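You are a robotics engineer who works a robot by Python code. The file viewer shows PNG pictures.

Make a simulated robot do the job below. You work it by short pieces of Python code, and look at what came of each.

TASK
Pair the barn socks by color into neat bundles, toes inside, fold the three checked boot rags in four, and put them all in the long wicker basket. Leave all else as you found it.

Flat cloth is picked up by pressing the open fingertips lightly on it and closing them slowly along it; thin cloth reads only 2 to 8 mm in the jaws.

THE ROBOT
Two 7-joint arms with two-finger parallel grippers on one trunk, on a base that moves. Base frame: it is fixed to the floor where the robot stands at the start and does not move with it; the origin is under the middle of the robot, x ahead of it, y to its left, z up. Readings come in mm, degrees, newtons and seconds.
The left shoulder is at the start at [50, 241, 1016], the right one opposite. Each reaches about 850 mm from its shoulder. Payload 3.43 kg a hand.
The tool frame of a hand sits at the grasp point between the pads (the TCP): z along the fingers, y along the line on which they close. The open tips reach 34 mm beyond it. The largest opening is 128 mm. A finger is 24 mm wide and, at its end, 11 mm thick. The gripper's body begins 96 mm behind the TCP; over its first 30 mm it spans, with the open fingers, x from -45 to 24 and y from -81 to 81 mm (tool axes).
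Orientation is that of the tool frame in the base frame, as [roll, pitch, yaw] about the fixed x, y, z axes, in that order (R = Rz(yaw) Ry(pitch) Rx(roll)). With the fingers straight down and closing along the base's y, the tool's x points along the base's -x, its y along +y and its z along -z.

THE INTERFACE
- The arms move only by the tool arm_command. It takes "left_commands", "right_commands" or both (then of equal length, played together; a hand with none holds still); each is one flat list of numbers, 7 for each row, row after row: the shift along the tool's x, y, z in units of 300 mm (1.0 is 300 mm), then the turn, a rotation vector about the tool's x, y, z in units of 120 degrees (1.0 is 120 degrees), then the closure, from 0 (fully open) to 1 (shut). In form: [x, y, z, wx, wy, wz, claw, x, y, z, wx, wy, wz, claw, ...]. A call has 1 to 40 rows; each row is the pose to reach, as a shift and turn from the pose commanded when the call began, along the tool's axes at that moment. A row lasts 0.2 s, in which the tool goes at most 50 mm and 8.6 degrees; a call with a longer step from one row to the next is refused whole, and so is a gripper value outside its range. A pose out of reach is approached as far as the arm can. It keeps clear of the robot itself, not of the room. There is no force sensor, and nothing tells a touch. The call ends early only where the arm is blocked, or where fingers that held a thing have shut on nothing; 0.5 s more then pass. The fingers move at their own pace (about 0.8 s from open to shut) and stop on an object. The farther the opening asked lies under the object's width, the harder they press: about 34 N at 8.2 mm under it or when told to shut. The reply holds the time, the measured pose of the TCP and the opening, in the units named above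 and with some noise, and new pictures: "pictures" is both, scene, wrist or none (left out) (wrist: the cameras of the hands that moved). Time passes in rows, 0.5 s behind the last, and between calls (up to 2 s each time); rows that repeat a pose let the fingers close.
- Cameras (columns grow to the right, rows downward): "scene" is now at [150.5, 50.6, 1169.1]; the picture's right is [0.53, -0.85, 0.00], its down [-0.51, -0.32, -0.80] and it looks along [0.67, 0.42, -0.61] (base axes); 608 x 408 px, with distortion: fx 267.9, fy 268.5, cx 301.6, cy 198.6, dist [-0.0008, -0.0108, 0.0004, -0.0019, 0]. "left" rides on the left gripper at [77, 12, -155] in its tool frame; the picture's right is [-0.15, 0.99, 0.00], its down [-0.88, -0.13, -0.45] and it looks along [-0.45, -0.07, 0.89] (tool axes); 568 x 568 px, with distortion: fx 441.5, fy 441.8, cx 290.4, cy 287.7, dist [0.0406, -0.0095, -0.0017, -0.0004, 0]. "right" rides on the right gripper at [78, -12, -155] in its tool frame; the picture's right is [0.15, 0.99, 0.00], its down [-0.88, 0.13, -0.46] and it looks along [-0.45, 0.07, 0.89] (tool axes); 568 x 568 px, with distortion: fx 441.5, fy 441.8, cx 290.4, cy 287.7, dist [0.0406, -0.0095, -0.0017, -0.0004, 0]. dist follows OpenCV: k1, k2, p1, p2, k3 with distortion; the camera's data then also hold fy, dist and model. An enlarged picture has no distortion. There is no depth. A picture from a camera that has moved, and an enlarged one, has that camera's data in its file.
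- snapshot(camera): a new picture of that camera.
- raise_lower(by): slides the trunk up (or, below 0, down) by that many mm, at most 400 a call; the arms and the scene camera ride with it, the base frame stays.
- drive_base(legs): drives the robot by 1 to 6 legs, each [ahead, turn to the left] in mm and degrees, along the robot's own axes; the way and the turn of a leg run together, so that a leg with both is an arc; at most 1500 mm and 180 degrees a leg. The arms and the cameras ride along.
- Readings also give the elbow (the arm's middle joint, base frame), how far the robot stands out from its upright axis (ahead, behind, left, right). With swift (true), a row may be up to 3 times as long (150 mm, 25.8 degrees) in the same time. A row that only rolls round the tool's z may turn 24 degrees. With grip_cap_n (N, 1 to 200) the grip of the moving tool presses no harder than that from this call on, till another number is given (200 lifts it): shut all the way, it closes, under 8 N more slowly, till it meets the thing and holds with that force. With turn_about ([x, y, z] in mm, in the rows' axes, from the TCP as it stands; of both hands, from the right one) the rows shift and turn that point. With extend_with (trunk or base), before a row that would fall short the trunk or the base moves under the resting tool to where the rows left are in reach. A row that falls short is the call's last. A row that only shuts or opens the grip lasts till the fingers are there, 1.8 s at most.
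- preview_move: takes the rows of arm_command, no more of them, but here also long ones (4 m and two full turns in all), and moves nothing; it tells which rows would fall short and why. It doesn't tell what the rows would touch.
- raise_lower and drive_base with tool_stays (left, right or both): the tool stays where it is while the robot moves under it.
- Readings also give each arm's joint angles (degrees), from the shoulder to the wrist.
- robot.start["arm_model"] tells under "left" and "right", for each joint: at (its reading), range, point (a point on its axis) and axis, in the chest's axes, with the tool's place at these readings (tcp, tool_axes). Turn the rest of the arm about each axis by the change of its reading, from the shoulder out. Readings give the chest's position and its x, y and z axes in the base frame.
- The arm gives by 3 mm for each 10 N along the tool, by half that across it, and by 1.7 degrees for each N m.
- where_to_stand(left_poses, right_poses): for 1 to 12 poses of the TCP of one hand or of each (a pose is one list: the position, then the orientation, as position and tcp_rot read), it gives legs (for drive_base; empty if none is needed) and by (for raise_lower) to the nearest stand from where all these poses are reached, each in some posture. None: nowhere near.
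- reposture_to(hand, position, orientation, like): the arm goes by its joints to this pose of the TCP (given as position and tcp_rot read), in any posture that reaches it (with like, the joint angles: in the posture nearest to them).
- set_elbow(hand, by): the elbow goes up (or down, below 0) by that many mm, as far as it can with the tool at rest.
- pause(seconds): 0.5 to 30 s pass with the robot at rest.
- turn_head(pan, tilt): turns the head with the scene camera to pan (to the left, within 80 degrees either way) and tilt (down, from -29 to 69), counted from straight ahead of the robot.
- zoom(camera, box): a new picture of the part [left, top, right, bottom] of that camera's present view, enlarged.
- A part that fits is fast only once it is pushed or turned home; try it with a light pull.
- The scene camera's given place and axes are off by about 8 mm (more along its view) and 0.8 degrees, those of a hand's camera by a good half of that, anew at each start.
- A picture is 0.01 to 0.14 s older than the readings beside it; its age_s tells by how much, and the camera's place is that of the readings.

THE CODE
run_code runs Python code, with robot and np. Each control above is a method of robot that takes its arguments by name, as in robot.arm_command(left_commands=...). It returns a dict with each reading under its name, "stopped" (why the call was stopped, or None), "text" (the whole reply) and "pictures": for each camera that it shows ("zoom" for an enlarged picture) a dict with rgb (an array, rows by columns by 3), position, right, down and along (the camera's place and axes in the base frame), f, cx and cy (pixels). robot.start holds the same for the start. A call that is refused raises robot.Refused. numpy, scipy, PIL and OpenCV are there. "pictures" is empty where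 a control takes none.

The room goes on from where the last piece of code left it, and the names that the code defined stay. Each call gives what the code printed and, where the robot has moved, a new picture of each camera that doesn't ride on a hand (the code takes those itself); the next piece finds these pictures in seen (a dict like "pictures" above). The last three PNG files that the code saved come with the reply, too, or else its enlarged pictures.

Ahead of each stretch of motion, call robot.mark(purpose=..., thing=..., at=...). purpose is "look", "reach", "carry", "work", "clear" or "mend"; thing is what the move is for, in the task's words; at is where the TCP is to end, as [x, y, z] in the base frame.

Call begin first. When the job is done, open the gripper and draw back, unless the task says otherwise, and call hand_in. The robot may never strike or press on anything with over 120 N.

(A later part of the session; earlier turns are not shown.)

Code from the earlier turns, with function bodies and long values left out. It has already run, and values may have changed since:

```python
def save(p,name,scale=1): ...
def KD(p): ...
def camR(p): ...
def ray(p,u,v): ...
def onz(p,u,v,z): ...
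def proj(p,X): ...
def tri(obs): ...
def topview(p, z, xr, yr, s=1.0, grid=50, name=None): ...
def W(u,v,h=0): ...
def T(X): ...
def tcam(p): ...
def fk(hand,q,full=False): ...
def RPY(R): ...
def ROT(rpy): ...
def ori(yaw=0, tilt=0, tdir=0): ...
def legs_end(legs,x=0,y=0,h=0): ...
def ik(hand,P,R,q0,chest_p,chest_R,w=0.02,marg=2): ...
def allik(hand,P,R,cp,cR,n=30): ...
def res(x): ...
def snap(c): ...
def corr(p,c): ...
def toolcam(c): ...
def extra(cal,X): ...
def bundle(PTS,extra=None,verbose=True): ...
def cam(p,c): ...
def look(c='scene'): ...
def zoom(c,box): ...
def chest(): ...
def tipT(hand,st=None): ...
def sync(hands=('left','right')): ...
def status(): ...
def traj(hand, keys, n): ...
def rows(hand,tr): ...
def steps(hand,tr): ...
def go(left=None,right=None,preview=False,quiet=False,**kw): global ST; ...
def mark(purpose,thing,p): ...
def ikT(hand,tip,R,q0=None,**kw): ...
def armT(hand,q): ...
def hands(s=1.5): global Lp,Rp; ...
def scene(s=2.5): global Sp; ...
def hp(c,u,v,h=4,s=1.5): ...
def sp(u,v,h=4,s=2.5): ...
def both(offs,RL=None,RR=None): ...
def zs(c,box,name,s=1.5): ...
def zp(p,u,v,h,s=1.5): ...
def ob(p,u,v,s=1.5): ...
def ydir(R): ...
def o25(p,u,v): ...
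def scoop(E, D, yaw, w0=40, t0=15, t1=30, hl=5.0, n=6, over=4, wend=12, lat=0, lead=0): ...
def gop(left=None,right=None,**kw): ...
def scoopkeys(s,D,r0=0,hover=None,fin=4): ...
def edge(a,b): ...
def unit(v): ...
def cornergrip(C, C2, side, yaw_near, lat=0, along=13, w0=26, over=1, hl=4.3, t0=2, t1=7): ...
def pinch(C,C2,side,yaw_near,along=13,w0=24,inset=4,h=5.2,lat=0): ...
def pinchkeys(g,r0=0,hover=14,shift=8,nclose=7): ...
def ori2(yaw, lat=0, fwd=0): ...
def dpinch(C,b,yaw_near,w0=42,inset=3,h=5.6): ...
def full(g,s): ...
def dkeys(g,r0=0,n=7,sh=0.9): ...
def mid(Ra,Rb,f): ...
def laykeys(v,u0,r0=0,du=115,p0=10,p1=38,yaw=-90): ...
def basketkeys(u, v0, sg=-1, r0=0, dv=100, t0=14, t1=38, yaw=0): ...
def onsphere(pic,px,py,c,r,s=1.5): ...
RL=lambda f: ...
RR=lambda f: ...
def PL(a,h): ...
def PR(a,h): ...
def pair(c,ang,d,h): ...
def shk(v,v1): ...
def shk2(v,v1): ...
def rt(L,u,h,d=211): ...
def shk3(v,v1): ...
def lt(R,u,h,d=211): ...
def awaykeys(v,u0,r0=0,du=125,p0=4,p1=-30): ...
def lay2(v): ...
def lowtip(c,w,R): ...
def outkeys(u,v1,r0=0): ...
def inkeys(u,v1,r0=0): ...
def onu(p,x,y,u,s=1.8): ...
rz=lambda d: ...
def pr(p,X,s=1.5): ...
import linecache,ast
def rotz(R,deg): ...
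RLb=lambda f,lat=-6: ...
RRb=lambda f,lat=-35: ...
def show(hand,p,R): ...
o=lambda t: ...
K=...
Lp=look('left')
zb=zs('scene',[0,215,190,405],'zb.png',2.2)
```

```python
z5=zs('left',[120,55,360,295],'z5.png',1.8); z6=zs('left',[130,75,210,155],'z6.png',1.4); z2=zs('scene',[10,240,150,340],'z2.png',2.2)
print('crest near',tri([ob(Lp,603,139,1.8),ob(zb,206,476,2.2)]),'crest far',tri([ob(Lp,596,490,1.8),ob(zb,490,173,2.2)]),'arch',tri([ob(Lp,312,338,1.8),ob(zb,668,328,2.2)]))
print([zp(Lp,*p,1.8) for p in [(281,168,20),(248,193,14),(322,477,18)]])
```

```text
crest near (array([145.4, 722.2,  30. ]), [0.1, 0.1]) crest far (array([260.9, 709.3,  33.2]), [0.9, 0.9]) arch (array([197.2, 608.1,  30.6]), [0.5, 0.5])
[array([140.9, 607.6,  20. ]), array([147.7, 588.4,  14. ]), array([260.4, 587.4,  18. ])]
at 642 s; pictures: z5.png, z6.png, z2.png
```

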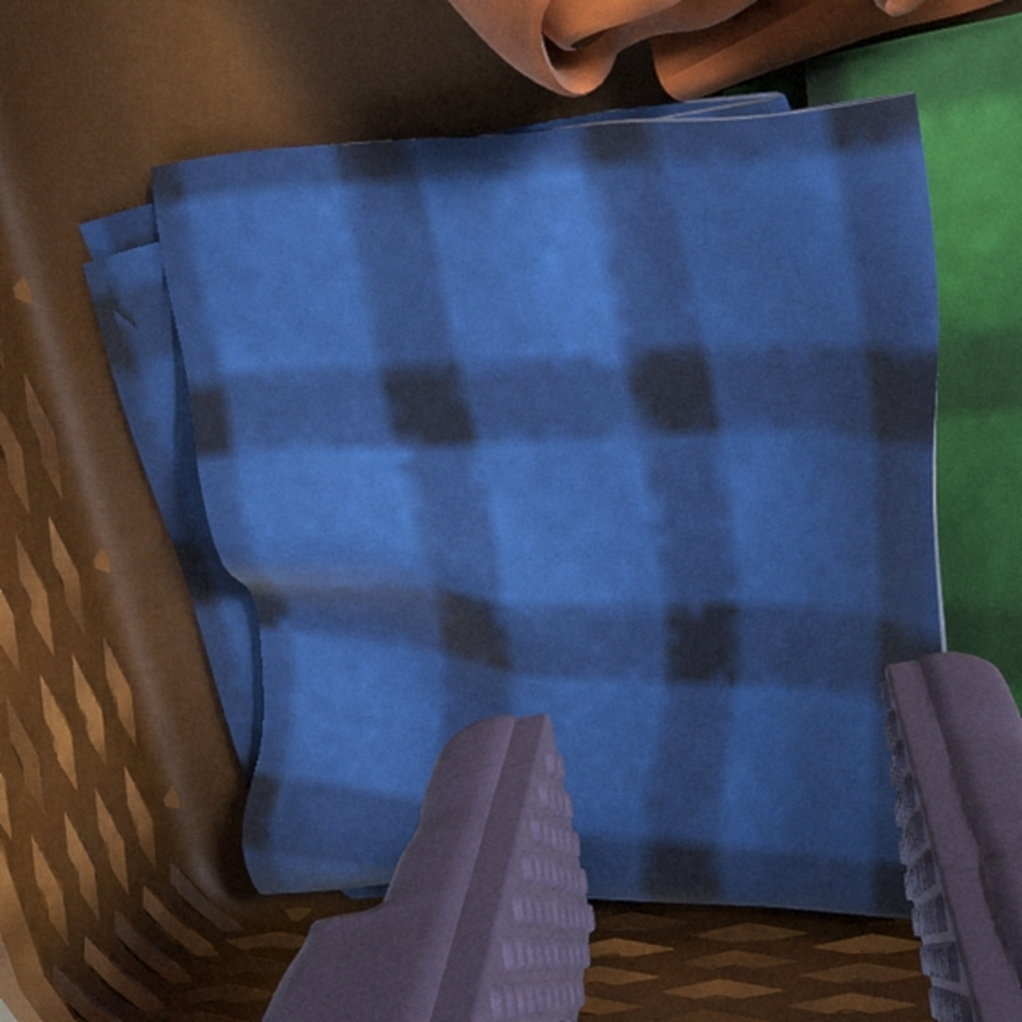

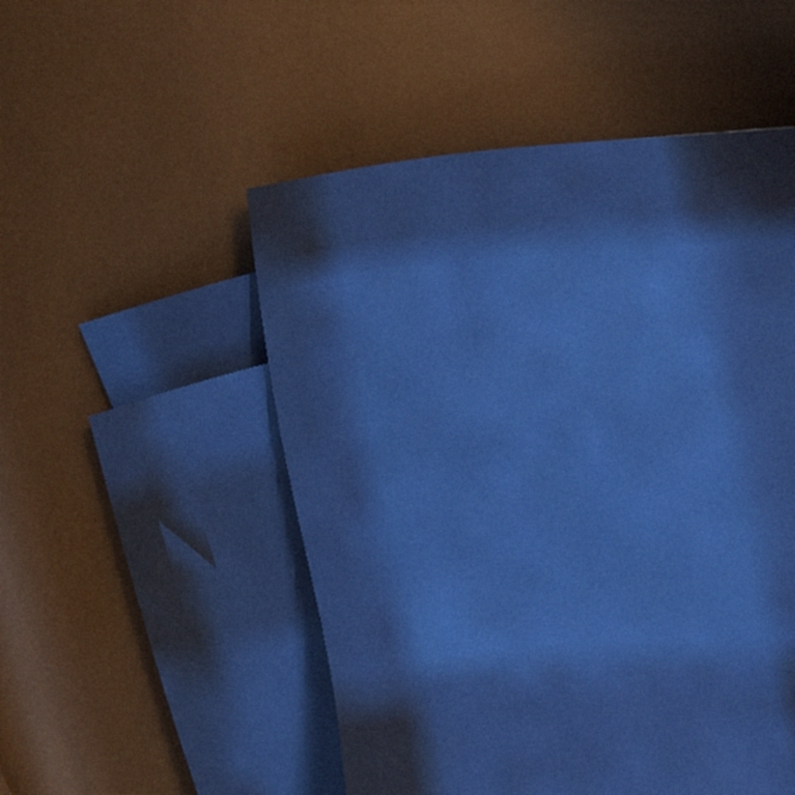

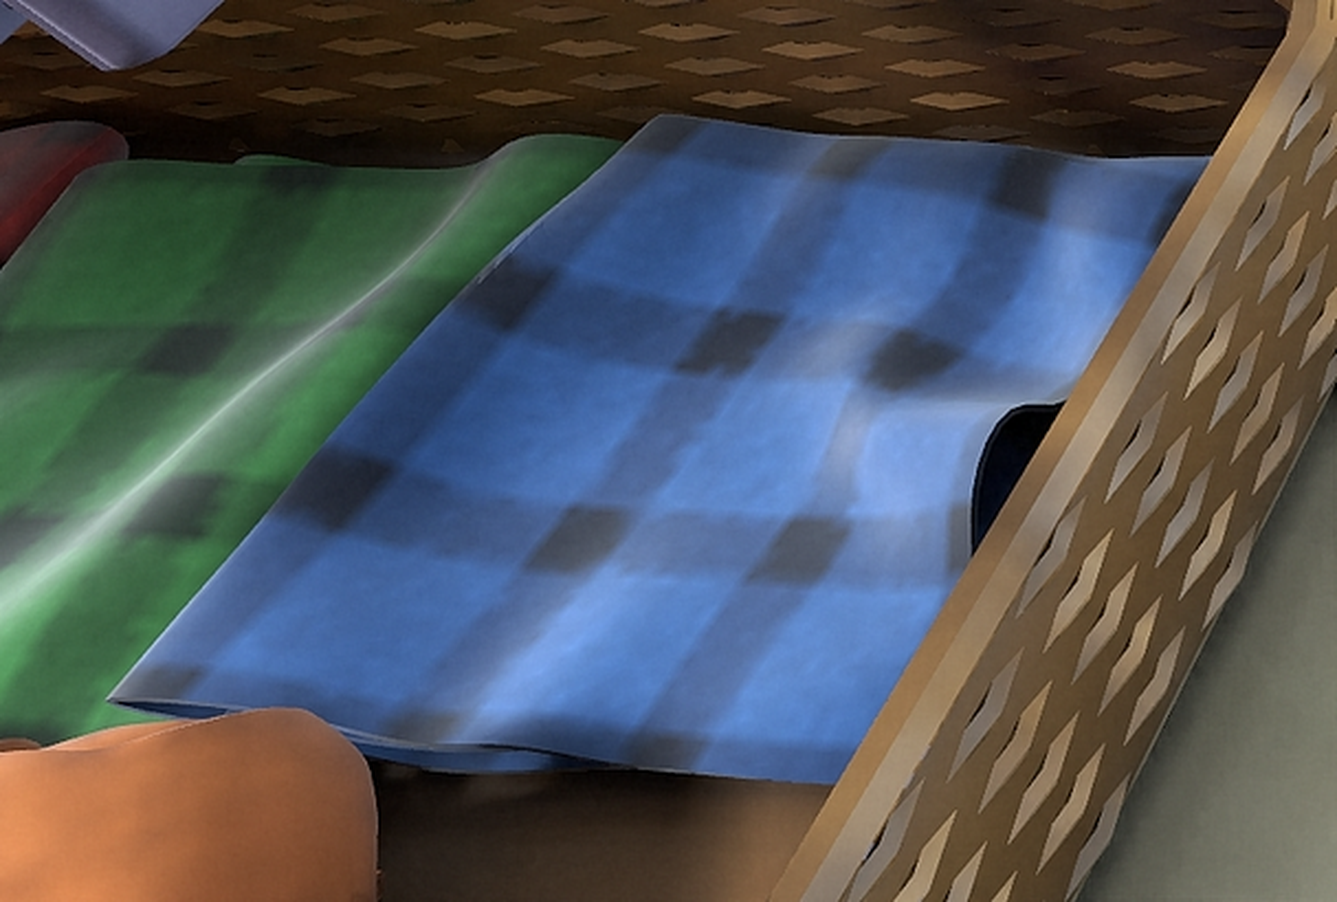

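```python
mark('clear','long wicker basket',(170,750,290))
gop([(8,(170,750,290),ori(0),90)])
Lp=look('left'); save(Lp,'h.png',2)
r=robot.turn_head(pan=40,tilt=48); ST=dict(r)
Sp=look('scene'); save(Sp,'s.png',2.2)
```

```text
left tip [169.7 750.5 289.1] err [-0.3  0.5 -0.9] rot err 0.2 w 90.4 q [169, 56, -141, 83, 124, -115, 16] elb [-92. 808. 422.]
right tip [240.  110.3 119.9] err [ 0.   0.3 -0.1] rot err 0.3 w 35.6 q [136, 48, -117, 117, -70, 80, -38] elb [  22. -142.  397.]
t 643.7 chest [-190.  316.  244.]
at 645 s; pictures: scene, h.png, s.png
```

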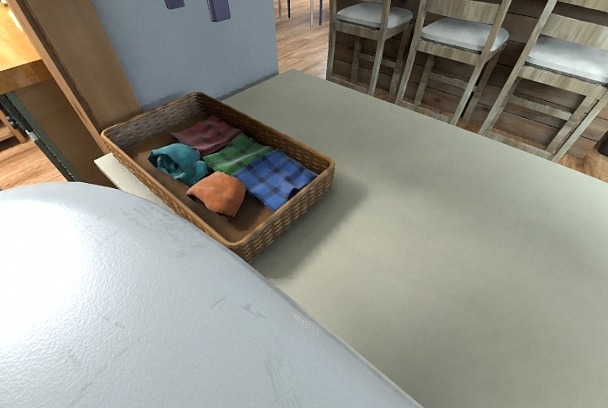

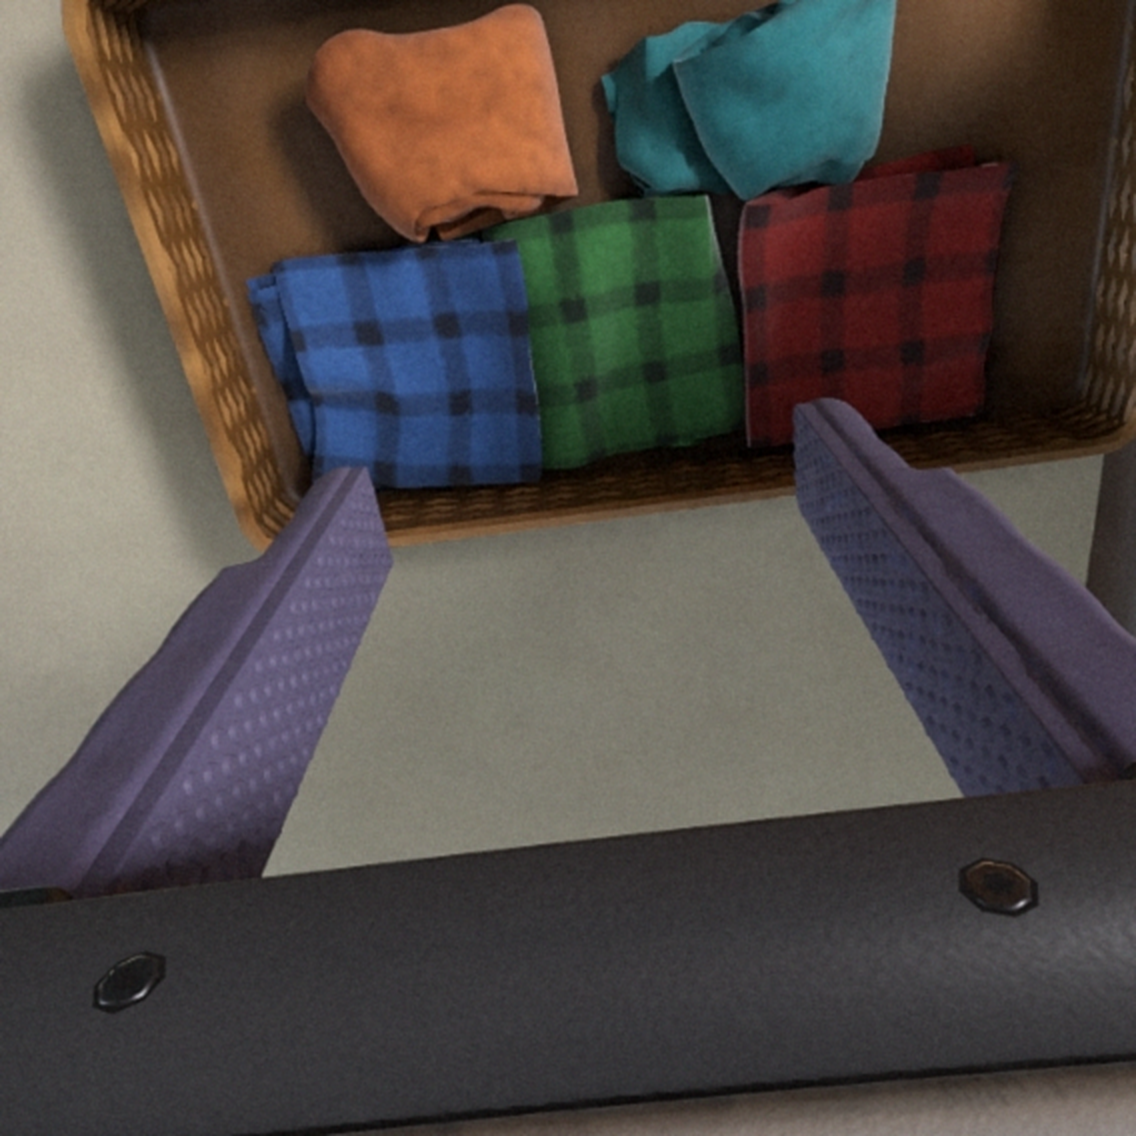

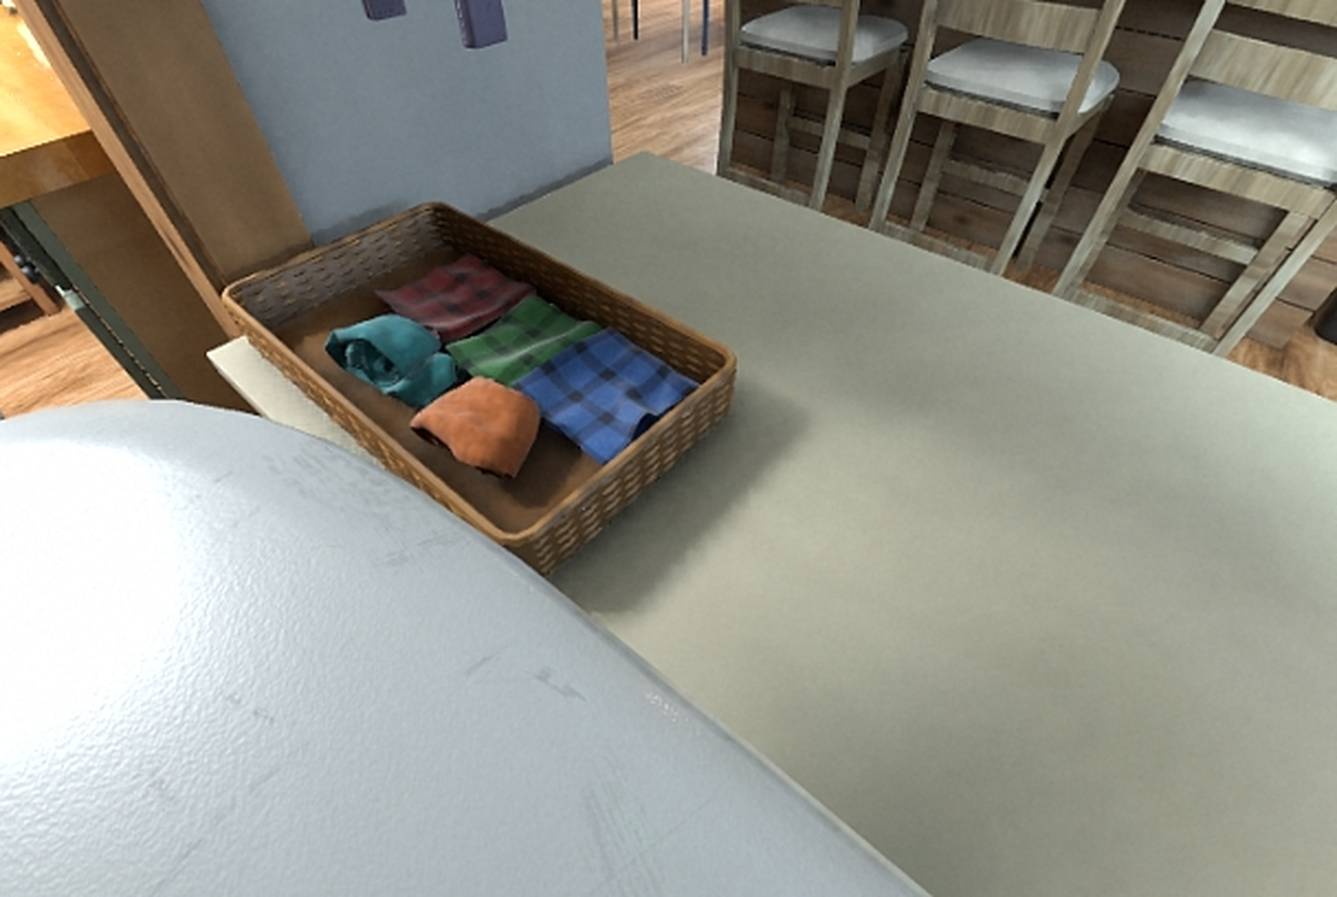

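```python
za=zs('scene',[135,125,260,225],'za.png',2.2); zb=zs('left',[140,0,460,130],'zb.png',2); zd=zs('scene',[140,130,220,195],'zd.png',2)
```

```text
at 645 s; pictures: za.png, zb.png, zd.png
```

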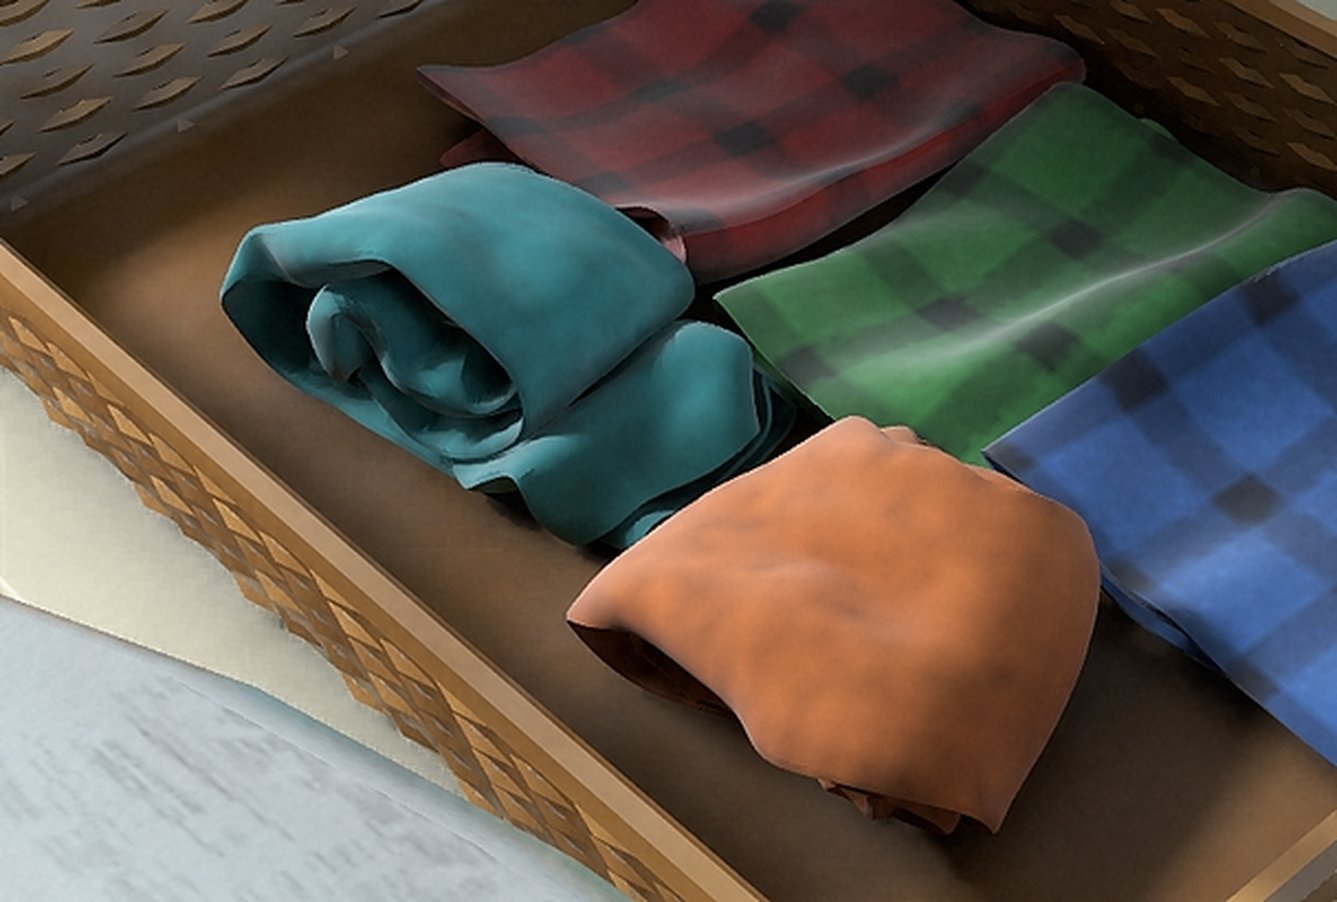

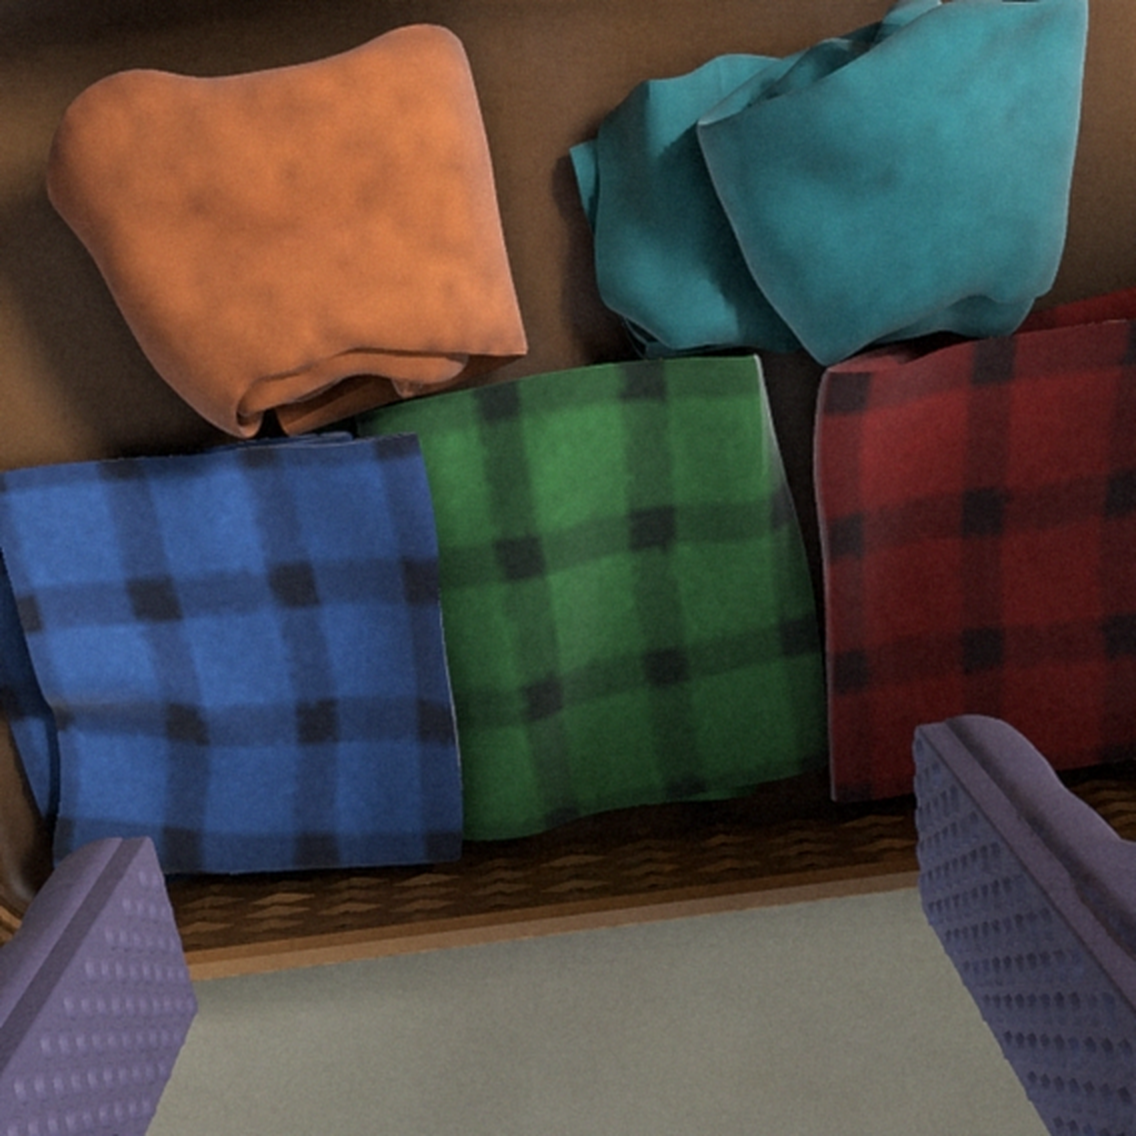

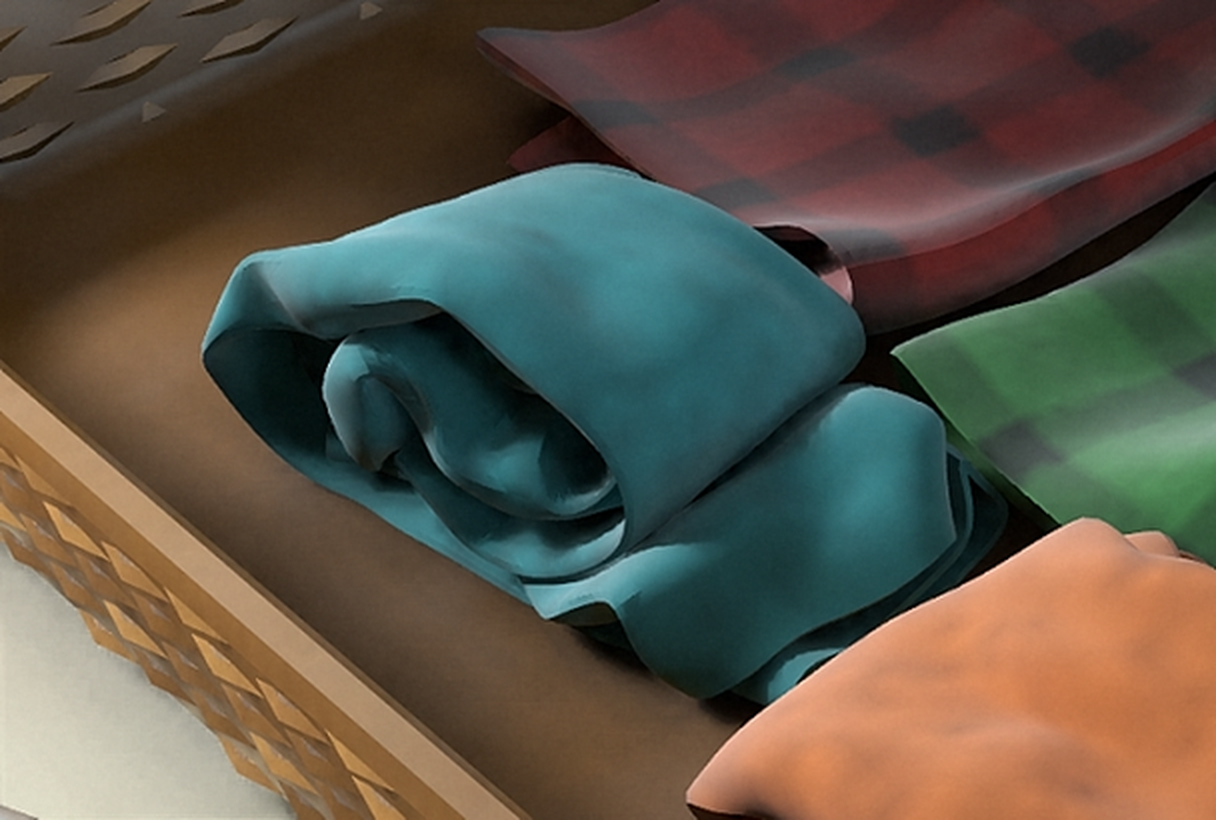

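```python
print('teal', [zp(zb,*p,2) for p in [(570,152,16),(600,295,22),(1088,5,40),(1055,285,40),(825,365,45),(700,125,45)]])
print('orange',[zp(zb,*p,2) for p in [(48,185,40),(526,352,40),(440,28,40),(245,435,35)]])
print('teal corner',tri([ob(zb,700,125,2),ob(za,525,440,2.2)]),tri([ob(zb,825,365,2),ob(za,693,290,2.2)]),tri([ob(zb,570,152,2),ob(za,625,548,2.2)]))
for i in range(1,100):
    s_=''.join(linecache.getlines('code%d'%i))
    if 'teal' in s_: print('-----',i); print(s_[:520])
```

```text
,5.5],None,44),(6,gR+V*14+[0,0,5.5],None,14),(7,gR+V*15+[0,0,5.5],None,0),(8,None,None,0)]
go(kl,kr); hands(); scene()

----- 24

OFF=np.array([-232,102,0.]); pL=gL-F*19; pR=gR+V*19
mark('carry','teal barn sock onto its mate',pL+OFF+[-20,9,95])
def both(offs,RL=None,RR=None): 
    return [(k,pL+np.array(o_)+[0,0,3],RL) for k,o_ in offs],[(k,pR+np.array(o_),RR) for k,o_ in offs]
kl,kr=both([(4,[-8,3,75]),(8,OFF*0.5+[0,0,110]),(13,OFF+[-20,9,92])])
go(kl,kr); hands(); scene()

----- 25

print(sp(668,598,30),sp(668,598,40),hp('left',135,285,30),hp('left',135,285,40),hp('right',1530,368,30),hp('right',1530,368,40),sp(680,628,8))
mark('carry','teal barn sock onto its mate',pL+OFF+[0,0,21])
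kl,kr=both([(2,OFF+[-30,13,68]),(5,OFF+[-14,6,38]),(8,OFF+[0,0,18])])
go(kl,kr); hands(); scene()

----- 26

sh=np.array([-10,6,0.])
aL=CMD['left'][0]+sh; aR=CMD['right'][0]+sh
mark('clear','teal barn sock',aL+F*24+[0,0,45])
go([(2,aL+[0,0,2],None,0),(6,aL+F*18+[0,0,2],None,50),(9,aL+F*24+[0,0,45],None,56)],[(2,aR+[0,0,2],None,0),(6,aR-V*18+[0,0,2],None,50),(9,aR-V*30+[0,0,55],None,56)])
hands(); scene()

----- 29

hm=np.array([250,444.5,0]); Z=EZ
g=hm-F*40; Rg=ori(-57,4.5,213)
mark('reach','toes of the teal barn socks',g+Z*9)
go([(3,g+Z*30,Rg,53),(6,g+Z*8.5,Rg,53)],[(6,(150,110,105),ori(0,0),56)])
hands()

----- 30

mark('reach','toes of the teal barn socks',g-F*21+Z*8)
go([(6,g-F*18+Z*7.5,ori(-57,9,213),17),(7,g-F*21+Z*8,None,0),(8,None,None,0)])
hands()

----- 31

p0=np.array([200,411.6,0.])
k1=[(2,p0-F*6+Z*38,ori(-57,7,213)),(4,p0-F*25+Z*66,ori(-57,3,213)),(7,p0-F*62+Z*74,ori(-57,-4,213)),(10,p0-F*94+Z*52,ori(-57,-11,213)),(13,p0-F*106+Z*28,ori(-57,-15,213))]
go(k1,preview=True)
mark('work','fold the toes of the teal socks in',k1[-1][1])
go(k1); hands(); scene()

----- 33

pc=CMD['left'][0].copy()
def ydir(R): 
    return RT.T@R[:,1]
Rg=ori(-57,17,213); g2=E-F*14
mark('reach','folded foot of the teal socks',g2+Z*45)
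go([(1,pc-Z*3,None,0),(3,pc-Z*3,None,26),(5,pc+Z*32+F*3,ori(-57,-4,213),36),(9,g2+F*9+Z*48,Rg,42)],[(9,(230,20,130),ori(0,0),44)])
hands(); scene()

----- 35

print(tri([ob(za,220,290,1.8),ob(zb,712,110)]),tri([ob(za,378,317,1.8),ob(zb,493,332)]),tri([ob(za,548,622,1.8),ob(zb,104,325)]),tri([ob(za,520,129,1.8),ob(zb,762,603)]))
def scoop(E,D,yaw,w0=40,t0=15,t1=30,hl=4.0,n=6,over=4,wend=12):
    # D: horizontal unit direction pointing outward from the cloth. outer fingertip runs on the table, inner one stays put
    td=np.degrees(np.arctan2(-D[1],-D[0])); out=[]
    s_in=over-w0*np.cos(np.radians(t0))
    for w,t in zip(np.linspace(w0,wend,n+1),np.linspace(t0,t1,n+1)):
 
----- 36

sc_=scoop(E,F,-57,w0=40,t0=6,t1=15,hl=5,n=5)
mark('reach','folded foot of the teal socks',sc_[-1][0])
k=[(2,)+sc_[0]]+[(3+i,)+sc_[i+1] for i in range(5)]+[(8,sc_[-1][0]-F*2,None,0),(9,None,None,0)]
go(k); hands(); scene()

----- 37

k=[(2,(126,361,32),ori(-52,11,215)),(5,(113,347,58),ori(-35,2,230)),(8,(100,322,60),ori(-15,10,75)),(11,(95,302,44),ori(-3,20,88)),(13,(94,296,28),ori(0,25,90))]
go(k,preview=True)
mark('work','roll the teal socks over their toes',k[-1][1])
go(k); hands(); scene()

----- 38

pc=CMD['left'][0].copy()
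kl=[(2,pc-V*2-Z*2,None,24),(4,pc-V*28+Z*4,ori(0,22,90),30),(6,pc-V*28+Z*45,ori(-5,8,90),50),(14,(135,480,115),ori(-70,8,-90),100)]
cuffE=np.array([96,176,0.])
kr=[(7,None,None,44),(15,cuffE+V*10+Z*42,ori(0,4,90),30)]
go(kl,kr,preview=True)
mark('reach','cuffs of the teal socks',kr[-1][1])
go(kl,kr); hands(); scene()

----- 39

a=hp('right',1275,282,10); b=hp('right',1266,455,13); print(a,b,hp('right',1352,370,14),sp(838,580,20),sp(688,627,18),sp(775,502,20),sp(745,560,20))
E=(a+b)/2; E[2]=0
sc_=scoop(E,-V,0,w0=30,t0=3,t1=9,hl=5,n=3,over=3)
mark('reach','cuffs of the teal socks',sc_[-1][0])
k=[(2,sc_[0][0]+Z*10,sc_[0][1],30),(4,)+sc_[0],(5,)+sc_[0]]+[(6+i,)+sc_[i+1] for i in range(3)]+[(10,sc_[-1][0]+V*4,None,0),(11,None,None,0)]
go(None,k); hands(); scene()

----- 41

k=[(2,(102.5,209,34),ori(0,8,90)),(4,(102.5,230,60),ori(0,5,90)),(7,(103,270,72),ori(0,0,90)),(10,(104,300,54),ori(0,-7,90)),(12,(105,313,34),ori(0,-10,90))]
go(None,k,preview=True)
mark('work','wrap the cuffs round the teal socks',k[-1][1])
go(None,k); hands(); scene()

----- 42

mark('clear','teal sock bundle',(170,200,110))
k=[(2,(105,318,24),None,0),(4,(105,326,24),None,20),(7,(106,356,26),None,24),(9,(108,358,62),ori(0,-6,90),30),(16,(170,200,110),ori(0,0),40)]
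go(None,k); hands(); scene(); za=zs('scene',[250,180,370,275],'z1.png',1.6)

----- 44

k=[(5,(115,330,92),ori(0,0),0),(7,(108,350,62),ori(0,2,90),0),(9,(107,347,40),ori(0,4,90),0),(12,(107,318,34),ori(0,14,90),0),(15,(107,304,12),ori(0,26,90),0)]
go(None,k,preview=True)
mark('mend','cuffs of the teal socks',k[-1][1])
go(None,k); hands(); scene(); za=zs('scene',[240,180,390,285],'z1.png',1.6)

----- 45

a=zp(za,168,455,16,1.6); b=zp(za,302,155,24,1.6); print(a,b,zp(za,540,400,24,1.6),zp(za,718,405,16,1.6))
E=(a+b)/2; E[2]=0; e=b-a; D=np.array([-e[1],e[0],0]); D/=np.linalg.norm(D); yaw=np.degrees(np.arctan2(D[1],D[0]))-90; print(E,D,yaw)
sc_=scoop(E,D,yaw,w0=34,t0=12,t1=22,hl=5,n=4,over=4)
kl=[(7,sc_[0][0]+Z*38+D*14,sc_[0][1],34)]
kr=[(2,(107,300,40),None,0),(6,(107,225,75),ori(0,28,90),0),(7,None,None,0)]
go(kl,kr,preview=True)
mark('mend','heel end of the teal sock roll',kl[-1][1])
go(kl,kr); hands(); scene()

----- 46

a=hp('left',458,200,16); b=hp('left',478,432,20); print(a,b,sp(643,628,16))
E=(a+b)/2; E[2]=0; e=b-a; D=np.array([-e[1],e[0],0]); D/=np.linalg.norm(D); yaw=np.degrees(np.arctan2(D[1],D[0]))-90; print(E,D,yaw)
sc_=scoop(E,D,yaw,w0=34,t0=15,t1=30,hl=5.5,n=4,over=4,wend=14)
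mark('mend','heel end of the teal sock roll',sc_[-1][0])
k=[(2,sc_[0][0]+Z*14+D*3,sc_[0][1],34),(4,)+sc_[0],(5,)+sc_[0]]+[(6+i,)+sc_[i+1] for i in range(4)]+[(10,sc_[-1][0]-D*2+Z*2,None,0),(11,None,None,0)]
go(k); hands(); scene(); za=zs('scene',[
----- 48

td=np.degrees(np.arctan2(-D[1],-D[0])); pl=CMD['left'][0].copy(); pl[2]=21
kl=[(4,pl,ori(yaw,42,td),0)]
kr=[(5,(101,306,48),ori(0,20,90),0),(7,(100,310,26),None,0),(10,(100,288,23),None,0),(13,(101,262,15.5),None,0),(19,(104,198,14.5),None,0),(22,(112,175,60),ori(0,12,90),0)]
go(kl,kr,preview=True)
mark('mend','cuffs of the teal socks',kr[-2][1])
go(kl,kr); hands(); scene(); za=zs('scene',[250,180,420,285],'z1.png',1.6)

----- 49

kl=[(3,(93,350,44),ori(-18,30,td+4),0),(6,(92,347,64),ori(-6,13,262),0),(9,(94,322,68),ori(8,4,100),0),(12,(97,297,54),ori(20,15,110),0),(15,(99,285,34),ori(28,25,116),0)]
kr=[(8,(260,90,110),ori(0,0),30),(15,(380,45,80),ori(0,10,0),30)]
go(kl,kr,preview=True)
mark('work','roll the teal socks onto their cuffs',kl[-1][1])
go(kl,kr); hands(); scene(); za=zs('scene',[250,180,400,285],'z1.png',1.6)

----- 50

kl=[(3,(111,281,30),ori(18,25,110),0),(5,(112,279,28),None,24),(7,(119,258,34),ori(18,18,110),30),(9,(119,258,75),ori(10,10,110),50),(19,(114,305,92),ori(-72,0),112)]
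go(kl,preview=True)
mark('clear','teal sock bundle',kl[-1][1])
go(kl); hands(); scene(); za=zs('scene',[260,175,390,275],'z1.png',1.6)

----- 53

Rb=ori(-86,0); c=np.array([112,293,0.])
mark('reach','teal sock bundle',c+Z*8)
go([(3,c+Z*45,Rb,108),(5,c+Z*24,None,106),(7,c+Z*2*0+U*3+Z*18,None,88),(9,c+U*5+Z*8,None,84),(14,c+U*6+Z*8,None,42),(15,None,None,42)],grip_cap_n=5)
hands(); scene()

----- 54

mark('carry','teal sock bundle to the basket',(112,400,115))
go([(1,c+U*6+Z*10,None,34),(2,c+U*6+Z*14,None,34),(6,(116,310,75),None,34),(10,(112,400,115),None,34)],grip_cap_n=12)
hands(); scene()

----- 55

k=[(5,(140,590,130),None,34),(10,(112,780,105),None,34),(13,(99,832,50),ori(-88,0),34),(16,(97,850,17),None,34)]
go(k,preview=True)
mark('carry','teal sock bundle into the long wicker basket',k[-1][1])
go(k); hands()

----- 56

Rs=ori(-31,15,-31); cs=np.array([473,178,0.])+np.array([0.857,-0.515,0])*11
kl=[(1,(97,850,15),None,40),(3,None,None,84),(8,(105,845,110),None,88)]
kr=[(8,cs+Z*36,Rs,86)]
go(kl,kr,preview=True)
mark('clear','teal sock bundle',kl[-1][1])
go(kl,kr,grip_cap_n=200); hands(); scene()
at 645 s; pictures: none, as the robot has not moved
```

```python
print('teal', [zp(zb,*p,2).tolist() for p in [(570,152,16),(600,295,22),(1088,5,40),(1055,285,40),(825,365,45),(700,125,45)]])
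print('orange',[zp(zb,*p,2).tolist() for p in [(48,185,40),(526,352,40),(440,28,40),(245,435,35)]])
print('teal corner',tri([ob(zb,700,125,2),ob(za,525,440,2.2)]),tri([ob(zb,825,365,2),ob(za,693,290,2.2)]),tri([ob(zb,570,152,2),ob(za,625,548,2.2)]))
```

```text
teal [[87.6, 771.2, 16.0], [120.5, 774.4, 22.0], [75.9, 891.2, 40.0], [133.2, 884.2, 40.0], [142.8, 826.7, 45.0], [87.2, 801.0, 45.0]]
orange [[77.6, 646.8, 40.0], [129.9, 754.0, 40.0], [59.5, 744.4, 40.0], [139.5, 679.7, 35.0]]
teal corner (array([ 85.6, 803.2,  26.9]), [1.1, 1.1]) (array([145.1, 831.4,  17. ]), [0.6, 0.6]) (array([ 85.9, 771.9,  13.9]), [1.8, 1.8])
at 645 s; pictures: none, as the robot has not moved
```

Request:
hand_in()

```text
Handed in.
```

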